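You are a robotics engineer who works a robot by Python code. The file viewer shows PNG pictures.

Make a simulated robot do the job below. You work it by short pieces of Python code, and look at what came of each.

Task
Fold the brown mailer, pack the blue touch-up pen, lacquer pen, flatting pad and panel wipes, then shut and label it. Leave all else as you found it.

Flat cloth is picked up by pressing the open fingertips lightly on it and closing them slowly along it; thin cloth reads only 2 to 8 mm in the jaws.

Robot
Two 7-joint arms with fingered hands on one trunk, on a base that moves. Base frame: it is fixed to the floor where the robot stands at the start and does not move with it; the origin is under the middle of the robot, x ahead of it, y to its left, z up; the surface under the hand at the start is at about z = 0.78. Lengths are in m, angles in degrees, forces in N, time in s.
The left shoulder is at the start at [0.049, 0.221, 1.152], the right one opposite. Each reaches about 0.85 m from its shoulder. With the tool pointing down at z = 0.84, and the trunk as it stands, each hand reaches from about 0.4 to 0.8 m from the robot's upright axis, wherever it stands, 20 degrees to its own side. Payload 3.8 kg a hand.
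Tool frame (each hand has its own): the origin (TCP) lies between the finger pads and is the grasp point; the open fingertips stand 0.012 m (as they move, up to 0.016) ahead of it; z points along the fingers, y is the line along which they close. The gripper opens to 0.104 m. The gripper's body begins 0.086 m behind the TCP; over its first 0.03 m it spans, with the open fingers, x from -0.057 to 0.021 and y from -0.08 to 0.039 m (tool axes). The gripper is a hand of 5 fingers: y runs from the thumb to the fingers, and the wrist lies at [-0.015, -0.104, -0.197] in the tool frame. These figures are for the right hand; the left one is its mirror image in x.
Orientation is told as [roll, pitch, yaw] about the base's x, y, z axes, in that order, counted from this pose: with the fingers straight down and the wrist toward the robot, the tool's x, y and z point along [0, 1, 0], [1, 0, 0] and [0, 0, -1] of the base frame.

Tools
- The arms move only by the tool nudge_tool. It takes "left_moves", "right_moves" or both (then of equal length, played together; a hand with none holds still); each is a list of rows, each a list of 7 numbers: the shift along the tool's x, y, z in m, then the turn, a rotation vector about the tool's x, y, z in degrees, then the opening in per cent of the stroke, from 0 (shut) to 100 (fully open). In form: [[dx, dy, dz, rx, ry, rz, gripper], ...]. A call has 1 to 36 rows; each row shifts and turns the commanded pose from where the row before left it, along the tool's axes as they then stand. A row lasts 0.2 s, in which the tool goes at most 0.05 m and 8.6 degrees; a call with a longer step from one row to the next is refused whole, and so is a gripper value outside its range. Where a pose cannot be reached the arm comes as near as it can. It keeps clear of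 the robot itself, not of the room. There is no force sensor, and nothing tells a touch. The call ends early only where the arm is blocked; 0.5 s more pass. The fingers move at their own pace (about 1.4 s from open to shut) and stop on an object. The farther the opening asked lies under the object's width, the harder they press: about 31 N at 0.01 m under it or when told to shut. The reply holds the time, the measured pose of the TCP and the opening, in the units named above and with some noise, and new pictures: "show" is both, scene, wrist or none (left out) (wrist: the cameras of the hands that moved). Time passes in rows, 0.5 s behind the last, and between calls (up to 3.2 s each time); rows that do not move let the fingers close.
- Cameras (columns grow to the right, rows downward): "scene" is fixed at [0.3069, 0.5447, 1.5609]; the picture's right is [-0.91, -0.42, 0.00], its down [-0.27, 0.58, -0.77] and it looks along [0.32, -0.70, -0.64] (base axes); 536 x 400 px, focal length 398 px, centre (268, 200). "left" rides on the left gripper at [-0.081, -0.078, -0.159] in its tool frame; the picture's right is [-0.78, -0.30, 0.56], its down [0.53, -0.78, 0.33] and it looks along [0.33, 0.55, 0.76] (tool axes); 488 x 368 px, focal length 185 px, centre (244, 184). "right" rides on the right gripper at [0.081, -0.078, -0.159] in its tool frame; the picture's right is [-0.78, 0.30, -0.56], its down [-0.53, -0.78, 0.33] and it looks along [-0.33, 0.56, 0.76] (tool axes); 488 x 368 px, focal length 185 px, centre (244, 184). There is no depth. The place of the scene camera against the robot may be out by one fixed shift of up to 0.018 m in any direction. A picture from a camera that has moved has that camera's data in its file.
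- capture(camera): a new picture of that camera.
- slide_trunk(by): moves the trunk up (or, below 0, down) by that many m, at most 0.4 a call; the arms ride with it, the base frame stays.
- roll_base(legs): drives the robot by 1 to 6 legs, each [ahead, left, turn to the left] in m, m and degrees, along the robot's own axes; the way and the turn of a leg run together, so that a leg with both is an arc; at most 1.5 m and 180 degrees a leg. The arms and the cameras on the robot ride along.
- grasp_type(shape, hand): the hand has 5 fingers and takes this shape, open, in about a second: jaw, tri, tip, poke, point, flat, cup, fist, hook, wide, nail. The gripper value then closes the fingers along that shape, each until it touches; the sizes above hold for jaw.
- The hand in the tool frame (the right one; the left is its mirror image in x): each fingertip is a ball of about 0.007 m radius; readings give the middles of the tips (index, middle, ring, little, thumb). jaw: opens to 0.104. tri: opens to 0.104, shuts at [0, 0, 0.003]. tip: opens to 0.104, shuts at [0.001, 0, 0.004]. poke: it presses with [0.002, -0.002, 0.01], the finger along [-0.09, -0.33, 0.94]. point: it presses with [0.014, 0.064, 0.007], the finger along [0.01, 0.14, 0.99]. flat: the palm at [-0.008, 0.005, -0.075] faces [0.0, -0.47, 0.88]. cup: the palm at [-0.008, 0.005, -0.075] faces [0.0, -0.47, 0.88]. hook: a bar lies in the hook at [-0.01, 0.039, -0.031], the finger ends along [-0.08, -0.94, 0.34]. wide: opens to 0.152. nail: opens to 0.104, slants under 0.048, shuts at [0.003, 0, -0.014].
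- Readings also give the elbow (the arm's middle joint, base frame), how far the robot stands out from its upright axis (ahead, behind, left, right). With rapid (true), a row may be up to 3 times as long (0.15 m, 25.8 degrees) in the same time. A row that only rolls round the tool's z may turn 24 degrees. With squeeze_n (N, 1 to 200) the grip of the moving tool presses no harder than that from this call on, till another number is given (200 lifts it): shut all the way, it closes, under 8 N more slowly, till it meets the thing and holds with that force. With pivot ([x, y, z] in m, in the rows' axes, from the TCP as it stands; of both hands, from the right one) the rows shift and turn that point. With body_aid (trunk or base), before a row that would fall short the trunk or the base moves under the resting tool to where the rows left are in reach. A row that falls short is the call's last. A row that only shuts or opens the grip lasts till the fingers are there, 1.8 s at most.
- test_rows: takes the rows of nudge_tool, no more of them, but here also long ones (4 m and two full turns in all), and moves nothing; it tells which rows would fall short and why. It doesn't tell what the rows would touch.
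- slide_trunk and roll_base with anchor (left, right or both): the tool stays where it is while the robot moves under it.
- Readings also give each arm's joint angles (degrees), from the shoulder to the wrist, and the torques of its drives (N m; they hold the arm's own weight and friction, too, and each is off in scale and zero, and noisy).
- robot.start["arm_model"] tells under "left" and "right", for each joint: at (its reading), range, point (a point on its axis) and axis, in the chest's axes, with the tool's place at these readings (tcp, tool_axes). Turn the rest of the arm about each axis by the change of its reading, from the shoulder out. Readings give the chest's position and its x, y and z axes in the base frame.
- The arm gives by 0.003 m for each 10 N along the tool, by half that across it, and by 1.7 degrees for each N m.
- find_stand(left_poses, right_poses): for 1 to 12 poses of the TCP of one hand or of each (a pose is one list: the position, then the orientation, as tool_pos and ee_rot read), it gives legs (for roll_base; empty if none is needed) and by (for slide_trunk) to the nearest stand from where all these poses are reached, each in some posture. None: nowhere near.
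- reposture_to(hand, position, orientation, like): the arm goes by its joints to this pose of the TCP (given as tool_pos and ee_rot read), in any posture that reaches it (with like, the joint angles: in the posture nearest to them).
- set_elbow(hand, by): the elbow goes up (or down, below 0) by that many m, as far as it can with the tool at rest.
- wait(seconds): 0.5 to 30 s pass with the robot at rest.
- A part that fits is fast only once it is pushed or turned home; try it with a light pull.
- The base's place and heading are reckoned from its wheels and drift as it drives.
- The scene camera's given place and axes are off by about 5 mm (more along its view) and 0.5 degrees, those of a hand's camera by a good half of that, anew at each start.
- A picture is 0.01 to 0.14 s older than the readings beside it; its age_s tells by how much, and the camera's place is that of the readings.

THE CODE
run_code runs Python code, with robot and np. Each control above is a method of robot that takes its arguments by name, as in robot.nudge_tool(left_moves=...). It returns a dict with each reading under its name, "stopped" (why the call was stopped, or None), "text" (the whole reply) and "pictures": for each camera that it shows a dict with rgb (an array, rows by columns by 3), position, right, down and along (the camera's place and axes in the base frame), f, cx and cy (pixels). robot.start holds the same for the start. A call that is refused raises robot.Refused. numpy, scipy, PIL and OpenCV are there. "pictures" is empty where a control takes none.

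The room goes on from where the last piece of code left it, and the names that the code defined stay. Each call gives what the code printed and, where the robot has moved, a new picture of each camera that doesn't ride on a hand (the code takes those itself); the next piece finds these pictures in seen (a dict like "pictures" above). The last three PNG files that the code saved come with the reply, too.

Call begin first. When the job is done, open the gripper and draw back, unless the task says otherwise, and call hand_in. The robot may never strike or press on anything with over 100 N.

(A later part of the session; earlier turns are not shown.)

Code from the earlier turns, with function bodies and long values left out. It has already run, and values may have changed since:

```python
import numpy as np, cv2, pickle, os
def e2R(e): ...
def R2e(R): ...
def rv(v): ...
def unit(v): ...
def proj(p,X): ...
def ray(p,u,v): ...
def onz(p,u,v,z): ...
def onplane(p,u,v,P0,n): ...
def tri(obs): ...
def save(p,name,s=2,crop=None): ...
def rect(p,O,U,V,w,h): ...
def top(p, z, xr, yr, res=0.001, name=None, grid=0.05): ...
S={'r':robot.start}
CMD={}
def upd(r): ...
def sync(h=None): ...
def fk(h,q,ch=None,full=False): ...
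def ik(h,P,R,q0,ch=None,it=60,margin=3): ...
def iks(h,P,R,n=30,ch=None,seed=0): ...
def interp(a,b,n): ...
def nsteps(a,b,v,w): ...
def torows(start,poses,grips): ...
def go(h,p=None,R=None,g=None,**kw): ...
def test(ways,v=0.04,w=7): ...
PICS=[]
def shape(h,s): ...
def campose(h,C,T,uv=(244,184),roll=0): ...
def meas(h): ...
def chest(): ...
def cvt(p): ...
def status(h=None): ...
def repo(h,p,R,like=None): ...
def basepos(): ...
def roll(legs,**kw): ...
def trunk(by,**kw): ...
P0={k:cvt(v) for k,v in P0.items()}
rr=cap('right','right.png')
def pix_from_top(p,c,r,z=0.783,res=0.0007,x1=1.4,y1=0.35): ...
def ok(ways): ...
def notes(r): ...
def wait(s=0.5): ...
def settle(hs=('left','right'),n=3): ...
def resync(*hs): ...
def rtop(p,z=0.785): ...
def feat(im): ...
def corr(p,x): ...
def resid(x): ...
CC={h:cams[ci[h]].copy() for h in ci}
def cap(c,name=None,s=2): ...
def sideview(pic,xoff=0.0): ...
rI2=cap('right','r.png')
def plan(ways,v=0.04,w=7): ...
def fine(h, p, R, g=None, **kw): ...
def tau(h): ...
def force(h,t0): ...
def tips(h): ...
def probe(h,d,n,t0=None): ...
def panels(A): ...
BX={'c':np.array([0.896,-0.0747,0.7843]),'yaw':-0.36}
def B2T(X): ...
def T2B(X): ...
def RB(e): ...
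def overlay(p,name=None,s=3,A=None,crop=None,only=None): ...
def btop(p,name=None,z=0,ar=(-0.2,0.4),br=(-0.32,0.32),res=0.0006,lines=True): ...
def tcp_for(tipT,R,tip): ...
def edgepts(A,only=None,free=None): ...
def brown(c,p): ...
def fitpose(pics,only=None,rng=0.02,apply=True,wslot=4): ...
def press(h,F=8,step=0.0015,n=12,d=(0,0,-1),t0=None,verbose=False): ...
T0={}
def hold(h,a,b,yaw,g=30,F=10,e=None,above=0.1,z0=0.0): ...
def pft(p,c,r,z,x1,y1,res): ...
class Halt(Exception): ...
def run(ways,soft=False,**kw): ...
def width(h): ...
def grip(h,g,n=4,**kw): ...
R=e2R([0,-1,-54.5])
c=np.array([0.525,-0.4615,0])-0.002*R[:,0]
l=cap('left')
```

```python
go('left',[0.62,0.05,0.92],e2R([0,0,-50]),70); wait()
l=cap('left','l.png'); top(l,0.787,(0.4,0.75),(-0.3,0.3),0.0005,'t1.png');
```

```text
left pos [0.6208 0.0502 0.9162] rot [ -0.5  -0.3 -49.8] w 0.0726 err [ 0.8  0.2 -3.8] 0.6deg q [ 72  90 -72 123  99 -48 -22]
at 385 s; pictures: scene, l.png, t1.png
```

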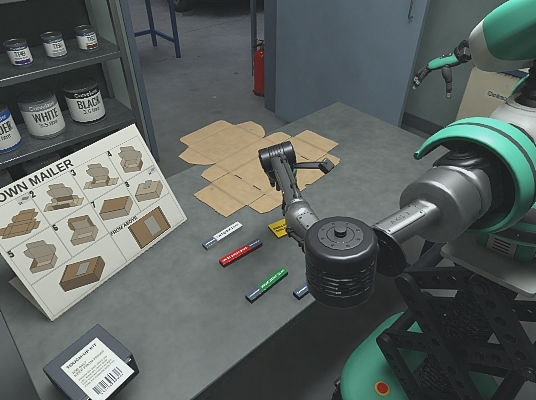

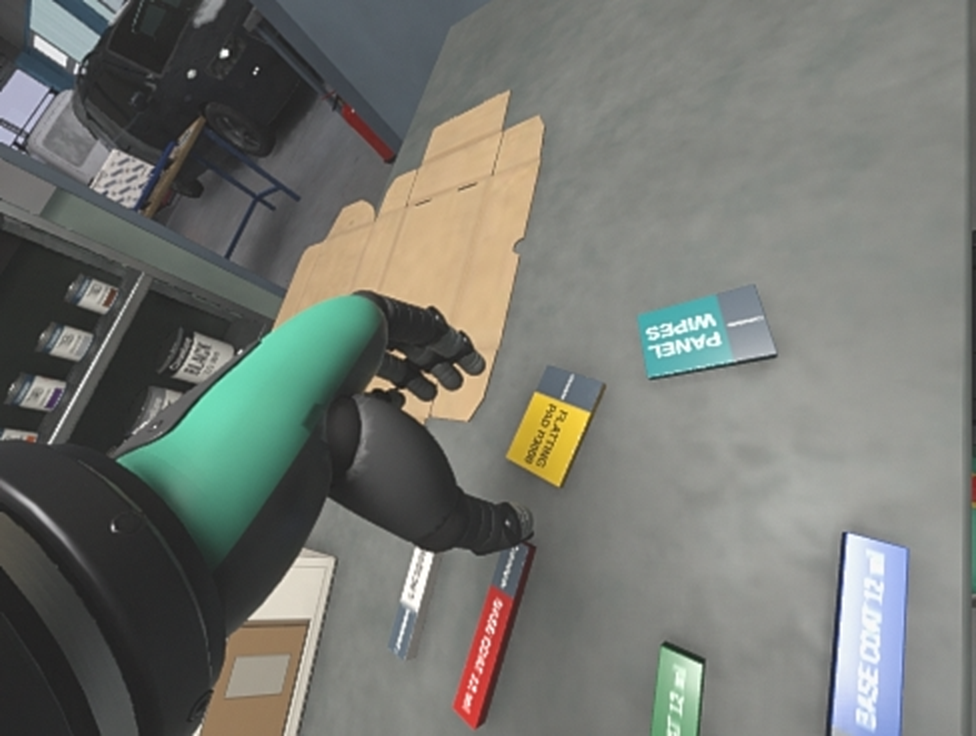

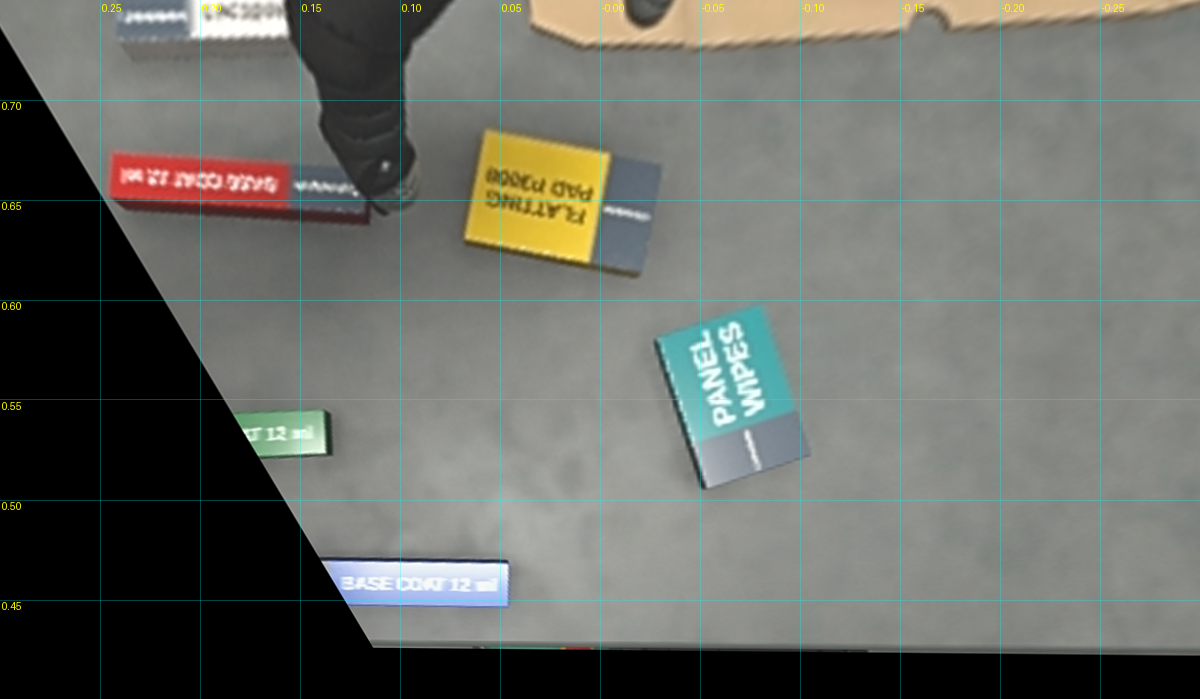

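```python
pt=corr(rr,CC['right']) if False else None
old=[p for c,p in PICS if c=='right']
for i,p in enumerate(old[:5]): print(i,p['position'])
p=old[2]
for z in [0,0.15]: print('rear shelf',onz(p,0,395/2,z),onz(p,205/2,230/2,z))
run({'left':[([0.75,0.08,0.93],e2R([0,0,-25]))],'right':[([0.75,-0.42,0.93],e2R([0,0,25]))]})
shape('left','point'); shape('right','point'); wait(1); sync()
l=cap('left'); r_=cap('right'); fitpose([('left',l),('right',r_)],rng=0.01)
btop(r_,'t1.png')
TIP={h:np.array(S['r'][h+'_fingertips'])[0] for h in ['left','right']}; print(TIP)
for h,s in [('left',1),('right',-1)]:
    for pitch in [-10,-20]:
        R=RB([0,pitch,0]); p=tcp_for(B2T([0.092,s*0.211,0.004]),R,TIP[h])
        q,e=ik(h,p,R,S['r'][h+'_joint angles']); print(h,pitch,p,np.round(q),e)
```

```text
0 [ 0.1685 -0.4341  1.1796]
1 [ 0.3379 -0.4591  1.1788]
2 [ 0.3982 -0.2796  1.243 ]
3 [ 0.6585 -0.245   1.1955]
4 [ 0.725  -0.1433  1.1514]
rear shelf [-0.9438 -0.7241  0.    ] [-0.8703  0.0548  0.    ]
rear shelf [-0.7818 -0.6705  0.15  ] [-0.7173  0.0145  0.15  ]
left pos [0.7499 0.0794 0.9248] rot [ -0.2   0.3 -24.9] w 0.0726 err [-0.1 -0.6 -5.2] 0.4deg q [ 80  72 -76 102  81 -53   6]
right pos [ 0.7508 -0.4182  0.9302] rot [-0.2  0.1 24.9] w 0.0971 err [0.8 1.8 0.2] 0.2deg q [ 49  48 -34 107  55 -76  12]
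fit [ 0.8944 -0.153   0.7843] 4.43 shift [ 0.1  0.4 -0.1] score 308/412
{'left': array([-0.0143,  0.0623,  0.    ]), 'right': array([0.0132, 0.0596, 0.0014])}
left -10 [0.9075 0.074  0.7775] [ 71.  39. -81.  60.  41. -35.  48.] 0.0001057815466003677
left -20 [0.9103 0.0742 0.767 ] [ 62.  40. -73.  64.  16. -29.  65.] 3.675562513790935e-05
right -10 [ 0.9447 -0.374   0.7793] [ 62.  12. -44.  42.  26. -40.  20.] 2.6615212960508303e-05
right -20 [ 0.9471 -0.3738  0.7692] [ 54.  14. -40.  49.  13. -30.  29.] 1.3571014932889012e-05
at 394 s; pictures: scene, t1.png
```

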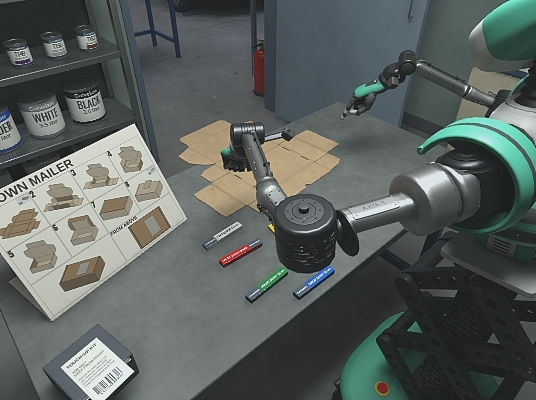

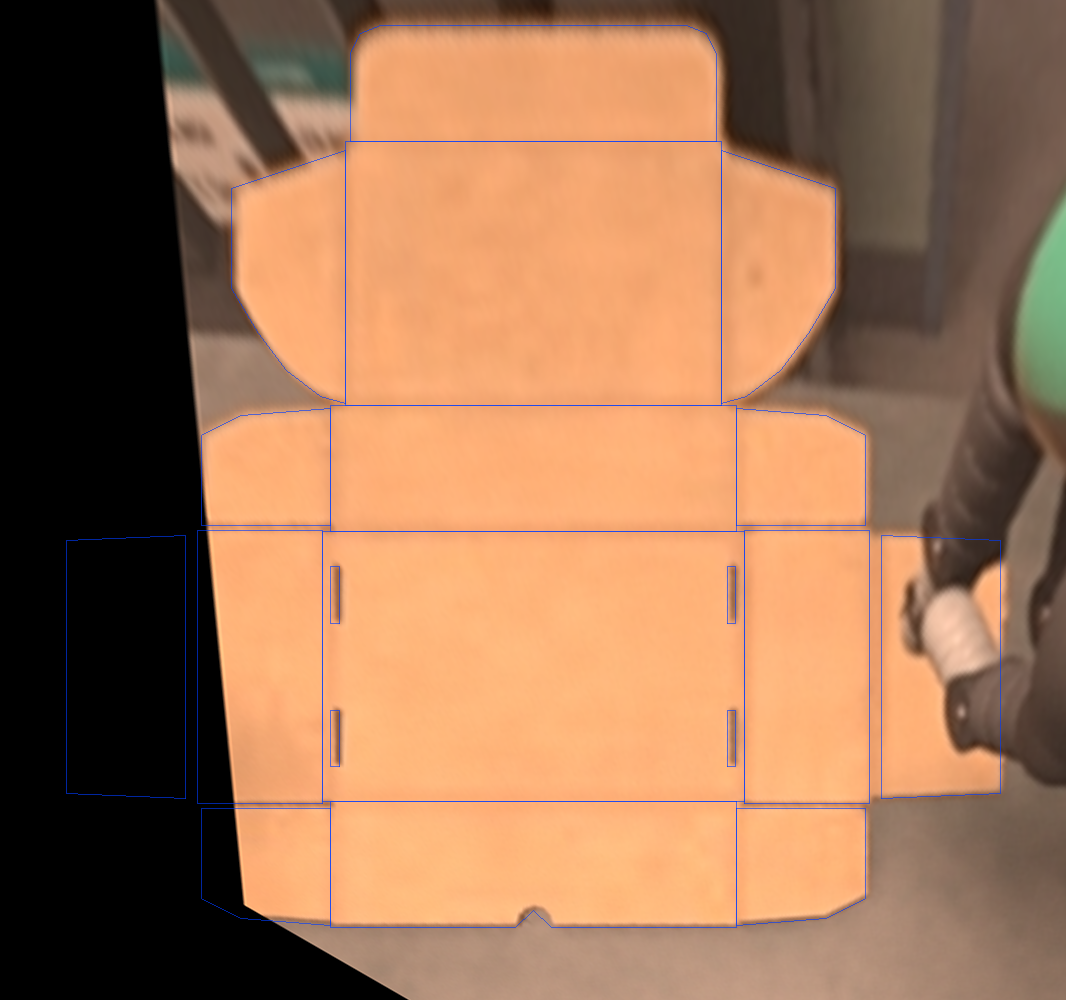

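```python
wait(1); TIP={h:np.array(S['r'][h+'_fingertips'])[0] for h in ['left','right']}; print(TIP)
R=RB([0,-12,0]); tg={h:tcp_for(B2T([0.094,s*0.212,0.015]),R,TIP[h]) for h,s in [('left',1),('right',-1)]}
run({h:[(tg[h]+[0,0,0.04],R)] for h in tg})
for h in tg:
    fine(h,tg[h],R); go(h,CMD[h][0]-[0,0,0.007],quiet=True); press(h,1.5,0.0015,8); print(T2B(tips(h)[0]))
overlay(cap('right'),'r.png',2); overlay(cap('left'),'l.png',2);
```

```text
{'left': array([-0.0143,  0.0623,  0.    ]), 'right': array([0.0132, 0.0596, 0.0014])}
left pos [0.9094 0.0771 0.8283] rot [ -0.  -12.2   4.2] w 0.096 err [-0.4  1.9  2. ] 0.3deg q [ 73  44 -78  68  41 -39  48]
right pos [ 0.9453 -0.3741  0.8258] rot [ -0.1 -12.1   4.6] w 0.0 err [-1.8  0.7 -2.5] 0.2deg q [ 61  16 -42  53  24 -46  23]
left at [0.9104 0.076  0.7881] [  0.  -12.1   4.7] err [0.6 0.8 1.8] q [ 71  41 -80  63  38 -34  51]
left pressed cmd [0.9104 0.076  0.7796] meas [0.9097 0.0753 0.7795] F [ 2.9  0.  -2.6] steps 1
[0.0939 0.2124 0.0083]
right at [ 0.9477 -0.3761  0.7888] [ -0.1 -12.1   4.4] err [ 0.6 -1.3  0.5] q [ 60  13 -43  46  23 -40  22]
right pressed cmd [ 0.9477 -0.3761  0.7728] meas [ 0.9488 -0.3769  0.7721] F [ 1.5  0.4 -2.7] steps 6
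[ 0.0983 -0.2148  0.0012]
at 408 s; pictures: scene, r.png, l.png
```

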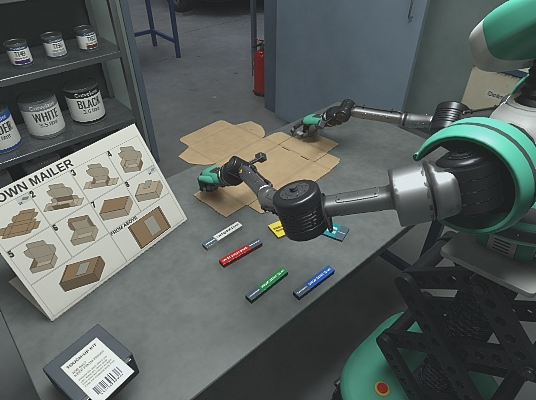

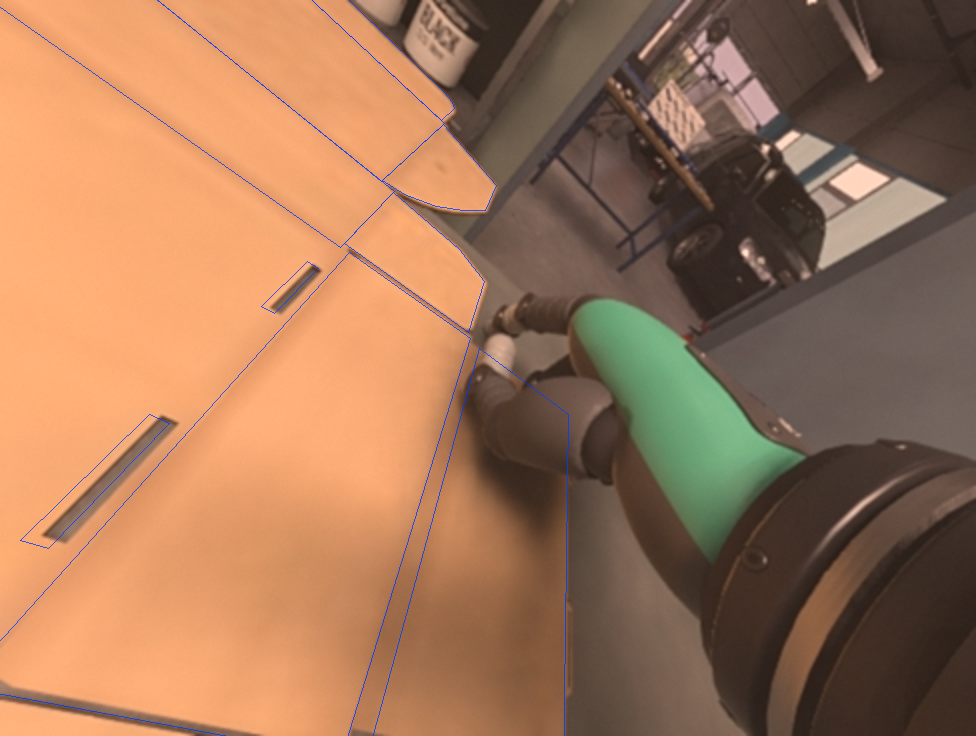

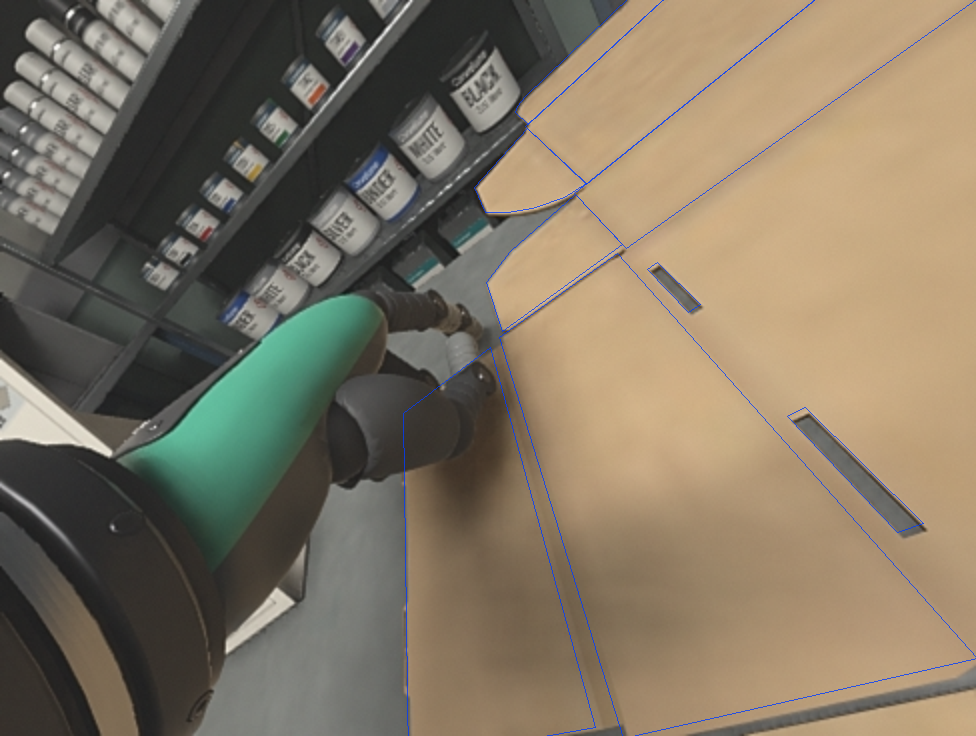

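```python
press('left',2,0.0015,6,verbose=True); print(T2B(tips('left')[0]))
pl,pr=CMD['left'][0],CMD['right'][0]
run({'left':[(pl+[-0.012,-0.003,0],),(pl+[-0.025,-0.08,0],)],'right':[(pr+[-0.014,0.003,0],),(pr+[-0.057,-0.076,0],)]},v=0.008)
def cage():
    a,b=tips('left')[0],tips('right')[0]; d=a-b
    BX['yaw']=np.degrees(np.arctan2(-d[0],d[1])); m=(a+b)/2; BX['c']=np.r_[(m-rv([0,0,BX['yaw']])@[0.086,0,0])[:2],0.7843]; print('cage',BX,a[2],b[2])
cage()
l=cap('left'); r_=cap('right'); fitpose([('left',l),('right',r_)],rng=0.01)
print(T2B(tips('left')[0]),T2B(tips('right')[0]))
overlay(cap('scene'),'s.png',2);
```

```text
[0.9104 0.076  0.7781] [ 0.6 -0.  -0.4]
[0.9104 0.076  0.7766] [-1.   0.1  0.8]
[0.9104 0.076  0.7751] [ 1.  -0.3 -1.2]
[0.9104 0.076  0.7736] [-0.8 -0.2  0.6]
[0.9104 0.076  0.7721] [-0.5 -0.1 -0.6]
[0.9104 0.076  0.7706] [-1.  -0.1 -1.5]
left pressed cmd [0.9104 0.076  0.7706] meas [0.9086 0.0757 0.773 ] F [-1.  -0.1 -1.5] steps 6
[0.0936 0.2128 0.0025]
left pos [ 0.8848 -0.0041  0.7715] rot [ -0.1 -12.4   4.8] w 0.0002 err [-0.6 -0.1  0.9] 0.3deg q [ 67  37 -79  72  24 -43  65]
right pos [ 0.8907 -0.4526  0.7736] rot [  0.1 -12.4   4.6] w 0.0 err [ 0.  -0.5  0.8] 0.4deg q [ 48  30 -41  68  28 -41  23]
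cage {'c': array([ 0.8627, -0.2238,  0.7843]), 'yaw': np.float64(0.3257144660592928)} 0.7852911532742883 0.7870358038026102
fit [ 0.8622 -0.219   0.7843] 0.68 shift [-0.5  4.9  0.4] score 171/412
[0.0877 0.2046 0.001 ] [ 0.0852 -0.2155  0.0027]
at 416 s; pictures: scene, s.png
```

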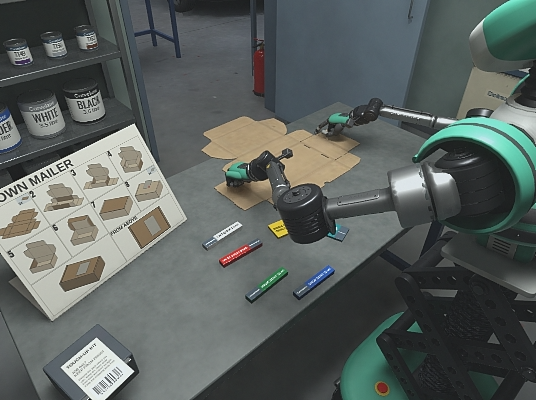

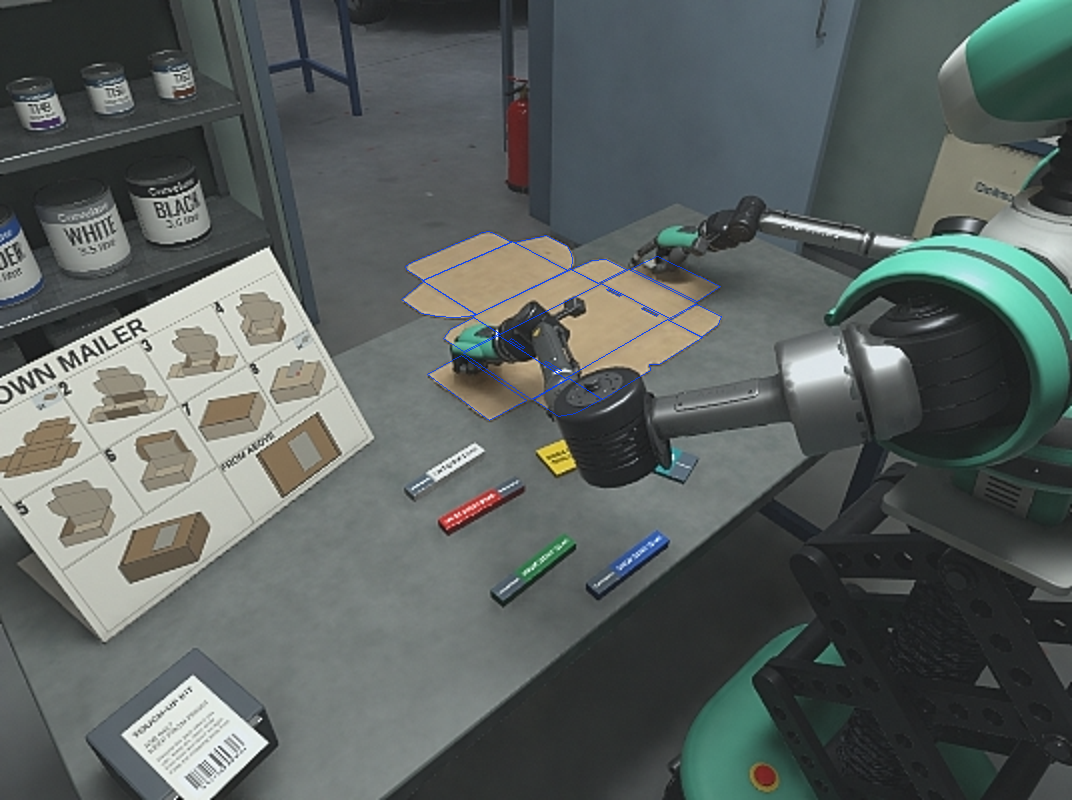

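```python
keep={h:CMD[h] for h in CMD}
roll([[-0.06,-0.19,0]]); cage()
l=cap('left'); r_=cap('right'); fitpose([('left',l),('right',r_)],rng=0.01)
print(T2B(tips('left')[0]),T2B(tips('right')[0]))
overlay(cap('scene'),'s.png',2); overlay(r_,'r.png',2);
```

```text
base [ 0.1337 -0.4022 -0.5   ] stopped None
cage {'c': array([ 0.8001, -0.4129,  0.7843]), 'yaw': np.float64(0.41175080692697713)} 0.7853046871149373 0.7859867109242611
fit [ 0.7979 -0.4133  0.7843] 0.98 shift [-2.2 -0.4  0.6] score 159/412
[0.0903 0.2088 0.001 ] [ 0.0862 -0.2097  0.0017]
at 423 s; pictures: scene, s.png, r.png
```

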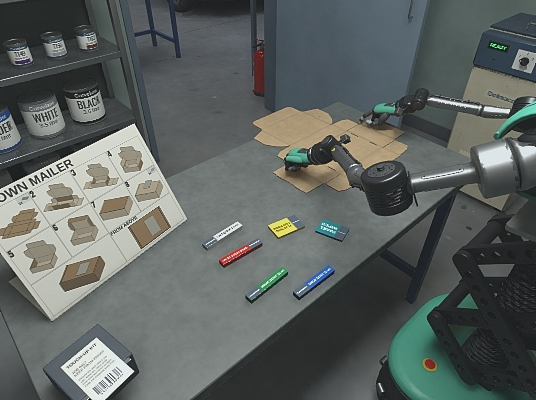

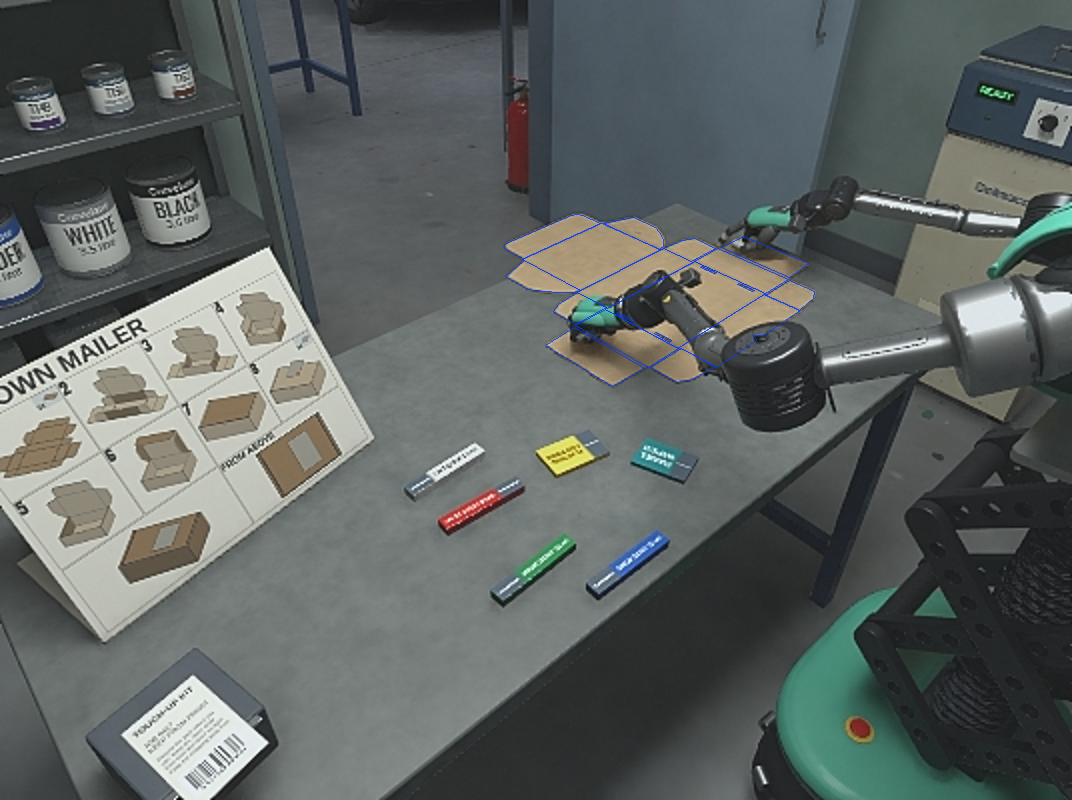

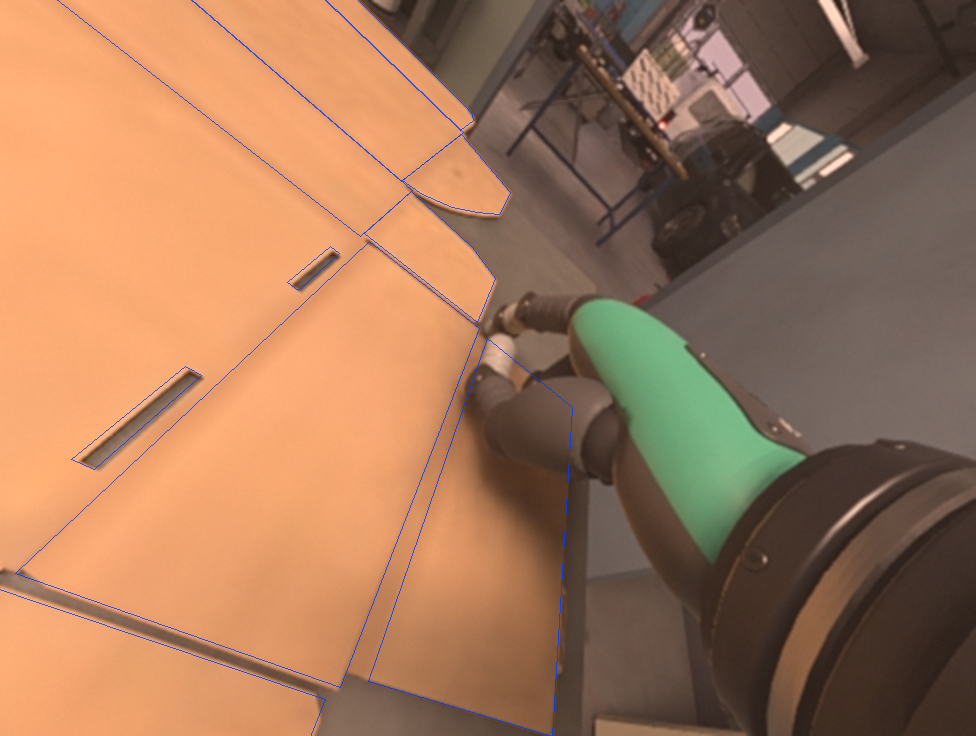

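```python
print(onz(r_,590/2,578/2,0),onz(r_,680/2,568/2,0),onz(r_,597/2,720/2,0))
print(onz(rI2,553/2,706/2,0),onz(rI2,680/2,603/2,0))
s_=cap('scene')
print(tri([(s_,820/2,38/2),(P0['right'],700/2,360/2)]))
ro=[p for c,p in PICS if c=='right'][0]
print('handle',tri([(s_,821/2,38/2),(ro,843/2,350/2)]))
print('table right edge',onz(r_,586/2,450/2,0.78),onz(r_,578/2,700/2,0.78))
```

```text
[ 1.2324 -1.5983  0.    ] [ 1.4939 -2.1601  0.    ] [ 0.8855 -1.637   0.    ]
[ 1.1844 -1.4923  0.    ] [ 1.8932 -1.4903  0.    ]
(array([ 0.5075, -0.2422,  1.1954]), [array([ 5.7, 56.6]), array([-563.8,  266.1])])
handle (array([-0.2323,  1.0468,  1.5489]), [array([ -27.4, -149.8]), array([-21.5,  16.3])])
table right edge [ 0.8592 -0.7106  0.78  ] [ 0.7401 -0.7111  0.78  ]
at 423 s; pictures: none, as the robot has not moved
```

```python
roll([[-0.11,-0.12,0.5]]); cage()
go('right',CMD['right'][0]-[0,0,0.003])
roll([[-0.09,-0.08,0]]); cage()
l=cap('left'); r_=cap('right'); fitpose([('left',l),('right',r_)],rng=0.01)
print(T2B(tips('left')[0]),T2B(tips('right')[0]))
overlay(cap('scene'),'s.png',2); overlay(r_,'r.png',2);
```

```text
base [ 0.0261 -0.5171  0.2   ] stopped None
cage {'c': array([ 0.692 , -0.5283,  0.7843]), 'yaw': np.float64(0.6818767903579224)} 0.7867866039206871 0.7843612865224688
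right pos [ 0.7213 -0.7544  0.77  ] rot [ -0.1 -12.1   4.8] w 0.0002 err [1.  0.4 1.8] 0.2deg q [ 48  30 -41  67  28 -41  23]
base [-0.0583 -0.6016  0.    ] stopped None
cage {'c': array([ 0.6048, -0.6073,  0.7843]), 'yaw': np.float64(0.8414519414682571)} 0.7871912343242754 0.7831612865224689
fit [ 0.6045 -0.6027  0.7843] 0.82 shift [-0.4  4.6 -0. ] score 182/412
[0.0862 0.2038 0.0029] [ 0.0864 -0.213  -0.0011]
at 433 s; pictures: scene, s.png, r.png
```

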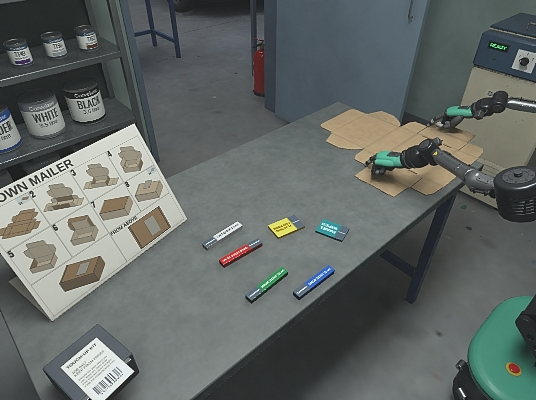

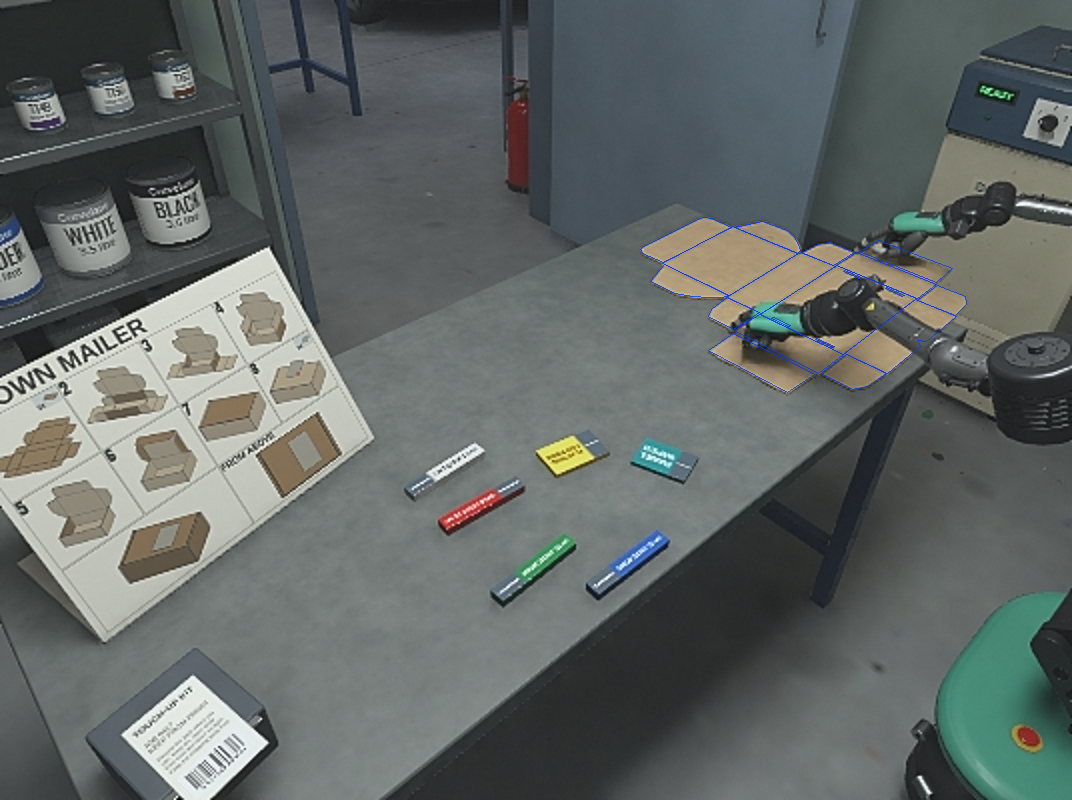

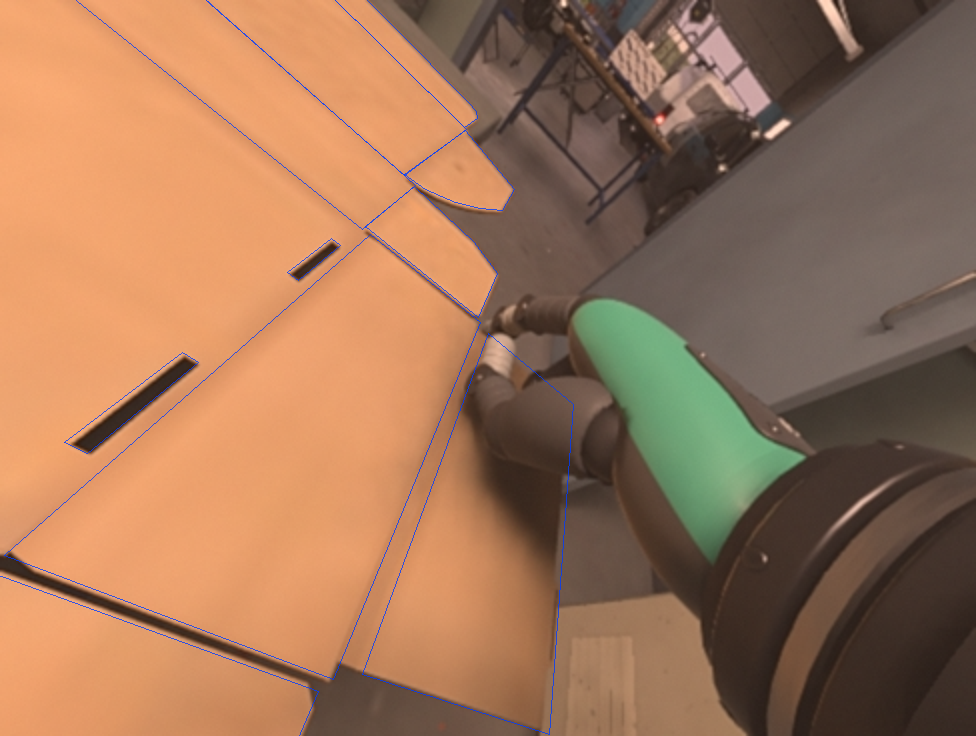

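```python
pl,pr=CMD['left'][0],CMD['right'][0]
run({'left':[(pl+[-0.122,-0.014,-0.001],)],'right':[(pr+[-0.127,-0.012,0],)]},v=0.008)
cage()
pl,pr=CMD['left'][0],CMD['right'][0]
run({'left':[(pl+[0.006,0.005,0],),(pl+[0.006,0.005,0.06],)],'right':[(pr+[0.006,-0.005,0],),(pr+[0.006,-0.005,0.06],)]},v=0.015)
run({'left':[([0.42,-0.38,0.95],e2R([0,0,-25]))],'right':[([0.42,-0.85,0.95],e2R([0,0,25]))]})
shape('left','jaw'); shape('right','jaw'); wait(1); sync()
l=cap('left'); r_=cap('right'); fitpose([('left',l),('right',r_)],rng=0.01)
btop(l,'l.png'); btop(r_,'r.png');
```

```text
left pos [ 0.5031 -0.4013  0.7711] rot [ -0.3 -13.    4.8] w 0.0962 err [-1.   1.1 -0.8] 0.2deg q [ 57  53 -78 104  10 -56  79]
right pos [ 0.5074 -0.8435  0.77  ] rot [ -0.1 -12.2   4.7] w 0.0959 err [0.7 1.8 0. ] 0.1deg q [ 24  47 -34 102  20 -47  38]
cage {'c': array([ 0.48  , -0.6175,  0.7843]), 'yaw': np.float64(0.4440269236895458)} 0.7855250159448861 0.7832686175246144
left pos [ 0.5084 -0.3964  0.8308] rot [ -0.3 -12.7   4.8] w 0.0962 err [-1.7  1.  -1.1] 0.2deg q [ 63  56 -76 110  19 -60  74]
right pos [ 0.5121 -0.8494  0.8308] rot [ -0.1 -12.1   4.7] w 0.0959 err [-0.6  0.9  0.8] 0.0deg q [ 29  51 -32 108  27 -54  37]
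left pos [ 0.4189 -0.3784  0.9483] rot [  0.1  -0.  -24.9] w 0.0962 err [-1.1  1.6 -1.7] 0.1deg q [ 76  76 -68 123  71 -59  26]
right pos [ 0.4217 -0.8509  0.9511] rot [ 0.  -0.1 24.9] w 0.0959 err [ 1.7 -0.9  1.1] 0.1deg q [ 36  69 -24 122  68 -69  15]
fit [ 0.4979 -0.6213  0.7843] 5.09 shift [17.9 -3.7  4.6] score 355/412
at 444 s; pictures: scene, l.png, r.png
```

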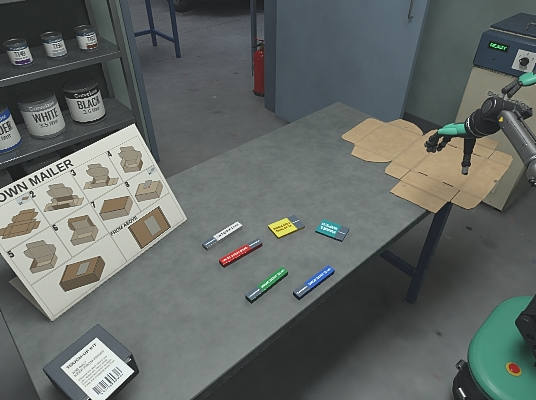

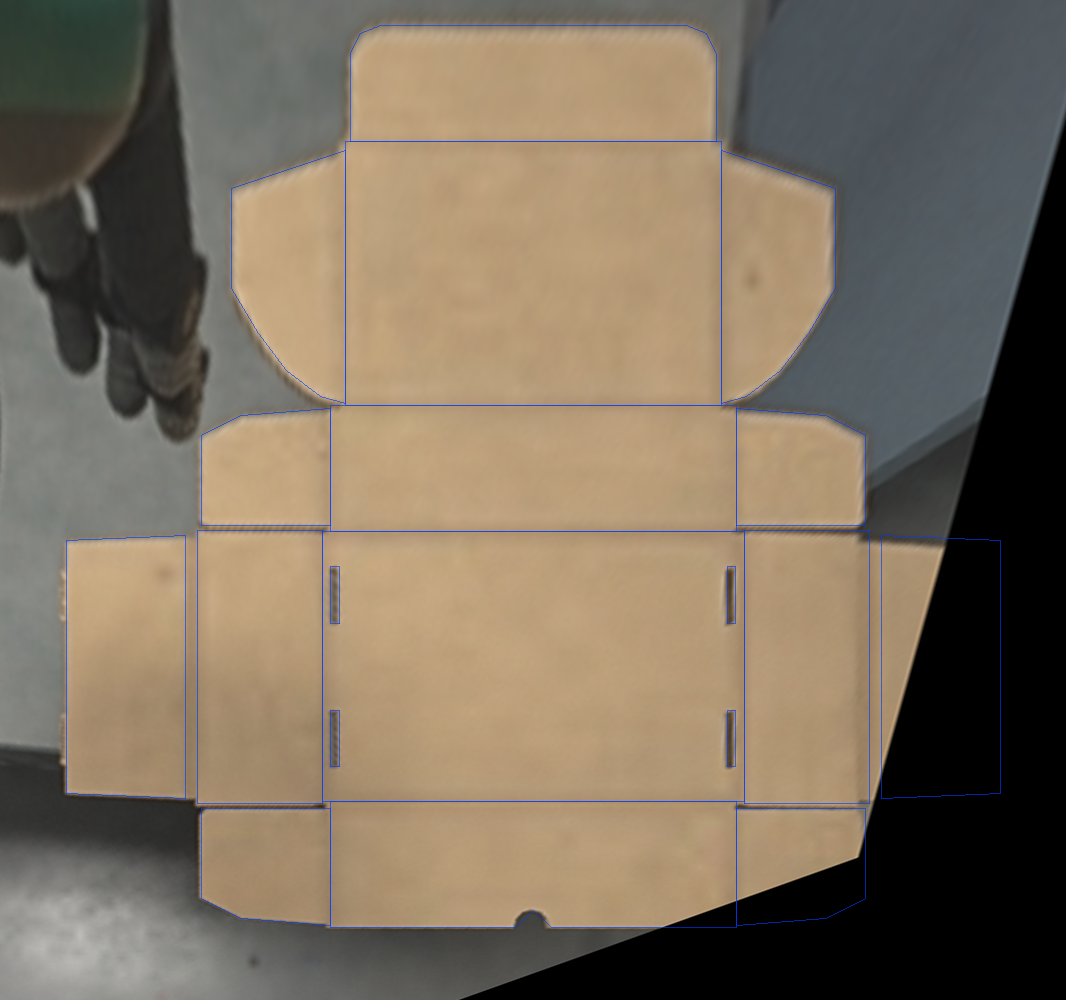

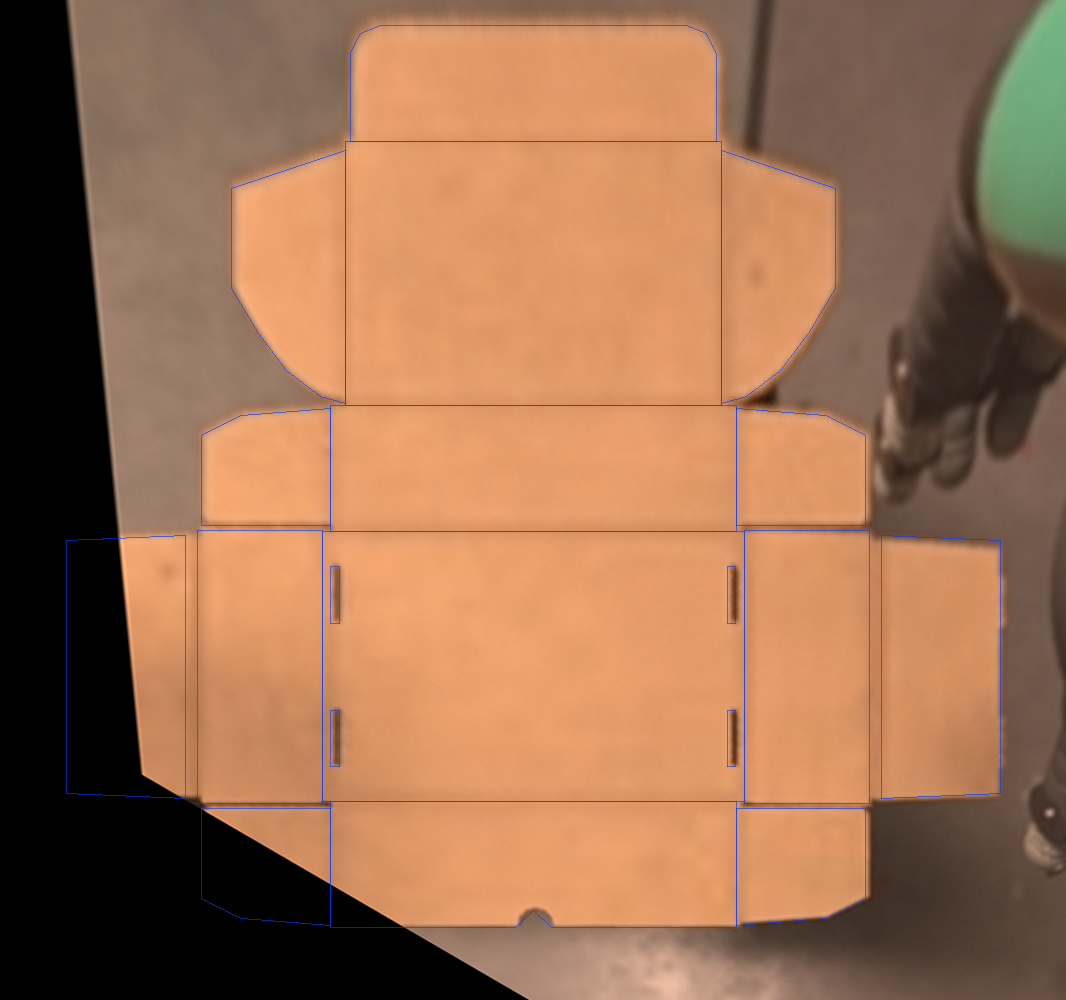

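```python
hold('left',0.015,0.045,-55,g=50,F=10)
shape('right','flat'); wait(1.5); sync('right')
FT={'right':np.array(S['r']['right_fingertips'])}; print(FT)
tipF=FT['right'][1]
def wallpt(th,r=0.055,off=0.0105):
    t=np.radians(th); return np.array([-r*np.cos(t)-off*np.sin(t), r*np.sin(t)-off*np.cos(t)])
def fpt(th,b=-0.04,r=0.055,off=0.0105):
    w=wallpt(th,r,off); return [-0.081+w[0],b,w[1]]
RF=RB([0,-32,10])
w=[(tcp_for(B2T([-0.19,-0.06,0.06]),RF,tipF),RF),(tcp_for(B2T([-0.19,-0.04,-0.03]),RF,tipF),RF),(tcp_for(B2T([-0.136,-0.04,-0.03]),RF,tipF),RF)]
print(test({'right':w}))
for x in w: print(np.round(ik('right',x[0],x[1],S['r']['right_joint angles'])[0]))
```

```text
left at [ 0.5083 -0.5738  0.808 ] [ -0.1   0.3 -49.8] err [-0.6  1.3  1.7] q [ 72  32 -80  84  68 -47   2]
left pressed cmd [ 0.5083 -0.5738  0.789 ] meas [ 0.5101 -0.5742  0.7947] F [  0.6  -0.6 -11.9] steps 7
{'right': array([[ 0.0108,  0.0926, -0.021 ],
       [-0.0099,  0.1061, -0.0196],
       [-0.0321,  0.0986, -0.0245],
       [-0.0546,  0.0765, -0.0376],
       [ 0.0403,  0.0572, -0.0467]])}
right hand would fall short: row 1, 2, 3 (row 1: joint 4 at its end (1 is at the shoulder); short by 0.171 m and 20.0 degrees; another posture of the arm reaches the last pose; with body_aid the robot looks for a place from which the rows are in reach)
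right fingertips at the last pose, as now bent (base frame): [[0.071, -0.737, 0.747], [0.08, -0.759, 0.752], [0.068, -0.78, 0.752], [0.04, -0.8, 0.752], [0.031, -0.703, 0.75]]
[-37.  45. -31. 136. -67. -35.  83.]
[-37.  24. -26. 117. -93. -20.  98.]
[-29.  19. -24. 113. -73. -15.  78.]
at 458 s; pictures: scene
```

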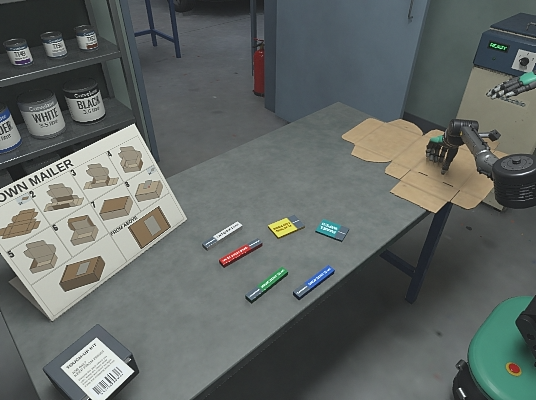

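```python
def rollA(legs,anchor):
    keep={h:CMD[h] for h in CMD}; m0={h:meas(h) for h in CMD}
    r=upd(robot.roll_base(legs=legs,anchor=anchor)); sync()
    for h in CMD:
        if anchor in (h,'both'):
            print(h,'moved',np.round((meas(h)[0]-m0[h][0])*1000,1)); 
    print('base',basepos(),'stopped',r['stopped'],notes(r)); return r
rollA([[-0.08,0,0]],'left'); status(); print(force('left',T0['left']))
RF=RB([0,-32,25])
w=[(tcp_for(B2T([-0.19,-0.10,0.08]),RF,tipF),RF),(tcp_for(B2T([-0.185,-0.06,-0.03]),RF,tipF),RF),(tcp_for(B2T([-0.136,-0.05,-0.03]),RF,tipF),RF)]
print(test({'right':w}))
for x in w: print(np.round(ik('right',x[0],x[1],S['r']['right_joint angles'])[0]))
```

```text
left moved [ 0.  -2.2  1.1]
base [-0.1396 -0.5992  0.1   ] stopped None []
left pos [ 0.5098 -0.5767  0.7956] rot [  0.2  -0.1 -49.8] w 0.0543 err [0. 0. 0.] 0.0deg q [ 73  17 -75  54  79 -46 -20]
right pos [ 0.3411 -0.8526  0.9507] rot [-0.  -0.3 25. ] w 0.0 err [0. 0. 0.] 0.0deg q [ 36  69 -24 122  68 -69  15]
[-1.518   1.92   -9.5427]
every row is in reach
right fingertips at the last pose, as now bent (base frame): [[0.064, -0.752, 0.749], [0.078, -0.771, 0.753], [0.072, -0.794, 0.753], [0.05, -0.82, 0.753], [0.015, -0.728, 0.751]]
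[-24.  68. -19. 131. -48. -17.  93.]
[-19.  36. -22. 110. -16.  -2.  36.]
[ -8.  36. -28. 104.  -6.  -5.  29.]
at 461 s; pictures: scene
```

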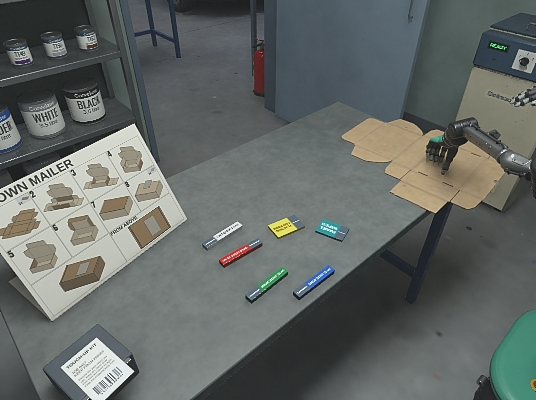

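```python
go('right',tcp_for(B2T([-0.17,-0.2,0.25]),RF,tipF),RF)
trunk(-0.1,anchor='left'); status(); print(force('left',T0['left']))
for x in w: print(np.round(ik('right',x[0],x[1],S['r']['right_joint angles'])[0]))
assert ok({'right':w})
run({'right':w[:2]}); fine('right',*w[2]); print(T2B(tips('right')))
l=cap('left'); fitpose([('left',l)],rng=0.006,only=['F','eF','eB','d']); overlay(l,'l.png',2); overlay(cap('right'),'r.png',2);
```

```text
right pos [ 0.2726 -0.8661  0.963 ] rot [ -0.3 -32.2  30.3] w 0.0 err [0.1 0.8 1.5] 0.3deg q [ 71 113 -86 141  34   0  46]
chest [-0.0903 -0.5998  1.0557] [ 0.964  0.001 -0.266] [-0.136, 0.321] stopped None
left pos [ 0.5124 -0.5775  0.7956] rot [  0.2  -0.2 -49.8] w 0.0525 err [0. 0. 0.] 0.0deg q [ 88  28 -72  78  74 -58  -4]
right pos [ 0.278  -0.8679  0.8365] rot [  2.1 -29.3  29.3] w 0.0 err [0. 0. 0.] 0.0deg q [ 74 118 -85 144  35   3  46]
[-0.066  -0.4203 -0.1241]
[  72.   98. -103.  141.  -69.  -21.  133.]
[  95.   71. -144.  136.  -57.  -51.  119.]
[ 101.   62. -143.  131.  -49.  -51.  122.]
TEST: right hand would fall short: row 1, 2 (row 1: joint 4 at its end (1 is at the shoulder); short by 0.112 m and 3.0 degrees; another posture of the arm reaches the last pose; with body_aid the robot looks for a place from which the rows are in reach)
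right fingertips at the last pose, as now bent (base frame): [[0.064, -0.752, 0.75], [0.078, -0.771, 0.754], [0.072, -0.794, 0.754], [0.05, -0.82, 0.753], [0.015, -0.729, 0.751]]
Traceback (most recent call last):
  File "code61", line 5, in <module>
    assert ok({'right':w})
           ~~^^^^^^^^^^^^^
AssertionError
at 465 s; pictures: scene
```

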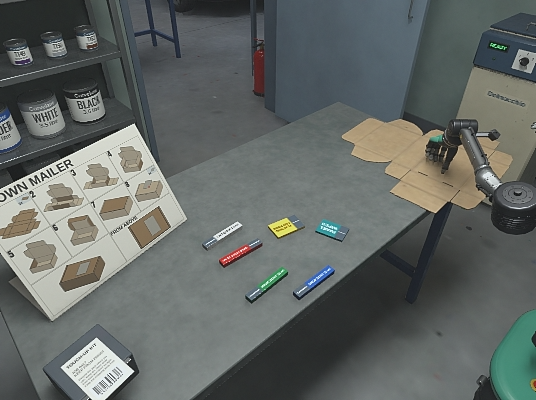

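```python
go('left',CMD['left'][0]+[0,0,0.012],quiet=True); wait(); sync('left'); go('left',np.r_[CMD['left'][0][:2],0.799],quiet=True); press('left',10,0.002)
w=[(tcp_for(B2T([-0.175,-0.19,0.04]),RF,tipF),RF),(tcp_for(B2T([-0.185,-0.12,-0.035]),RF,tipF),RF),(tcp_for(B2T([-0.136,-0.05,-0.03]),RF,tipF),RF)]
assert ok({'right':w})
run({'right':w[:2]}); fine('right',*w[2]); print(T2B(tips('right')))
l=cap('left'); fitpose([('left',l)],rng=0.006,only=['F','eF','eB','d']); overlay(l,'l.png',2); overlay(cap('right'),'r.png',2);
```

```text
left pressed cmd [ 0.5095 -0.5771  0.787 ] meas [ 0.5111 -0.5782  0.7937] F [  0.2   0.8 -10.4] steps 6
right pos [ 0.2508 -0.7871  0.6775] rot [ -0.3 -32.   30. ] w 0.0 err [0.4 1.4 1. ] 0.4deg q [ 32  87 -78 133 110  34 -55]
right at [ 0.2934 -0.7162  0.6805] [  0.3 -31.8  30.1] err [ 0.4 -1.8 -1. ] q [ 38  72 -76 131 135  34 -81]
[[-0.1554 -0.0371 -0.0371]
 [-0.1355 -0.0518 -0.0313]
 [-0.1341 -0.0757 -0.0312]
 [-0.1478 -0.1069 -0.0318]
 [-0.2081 -0.0316 -0.0341]]
fit [ 0.4988 -0.6233  0.7843] 4.72 shift [ 1.  -2.  -0.4] score 140/232
at 477 s; pictures: scene, l.png, r.png
```

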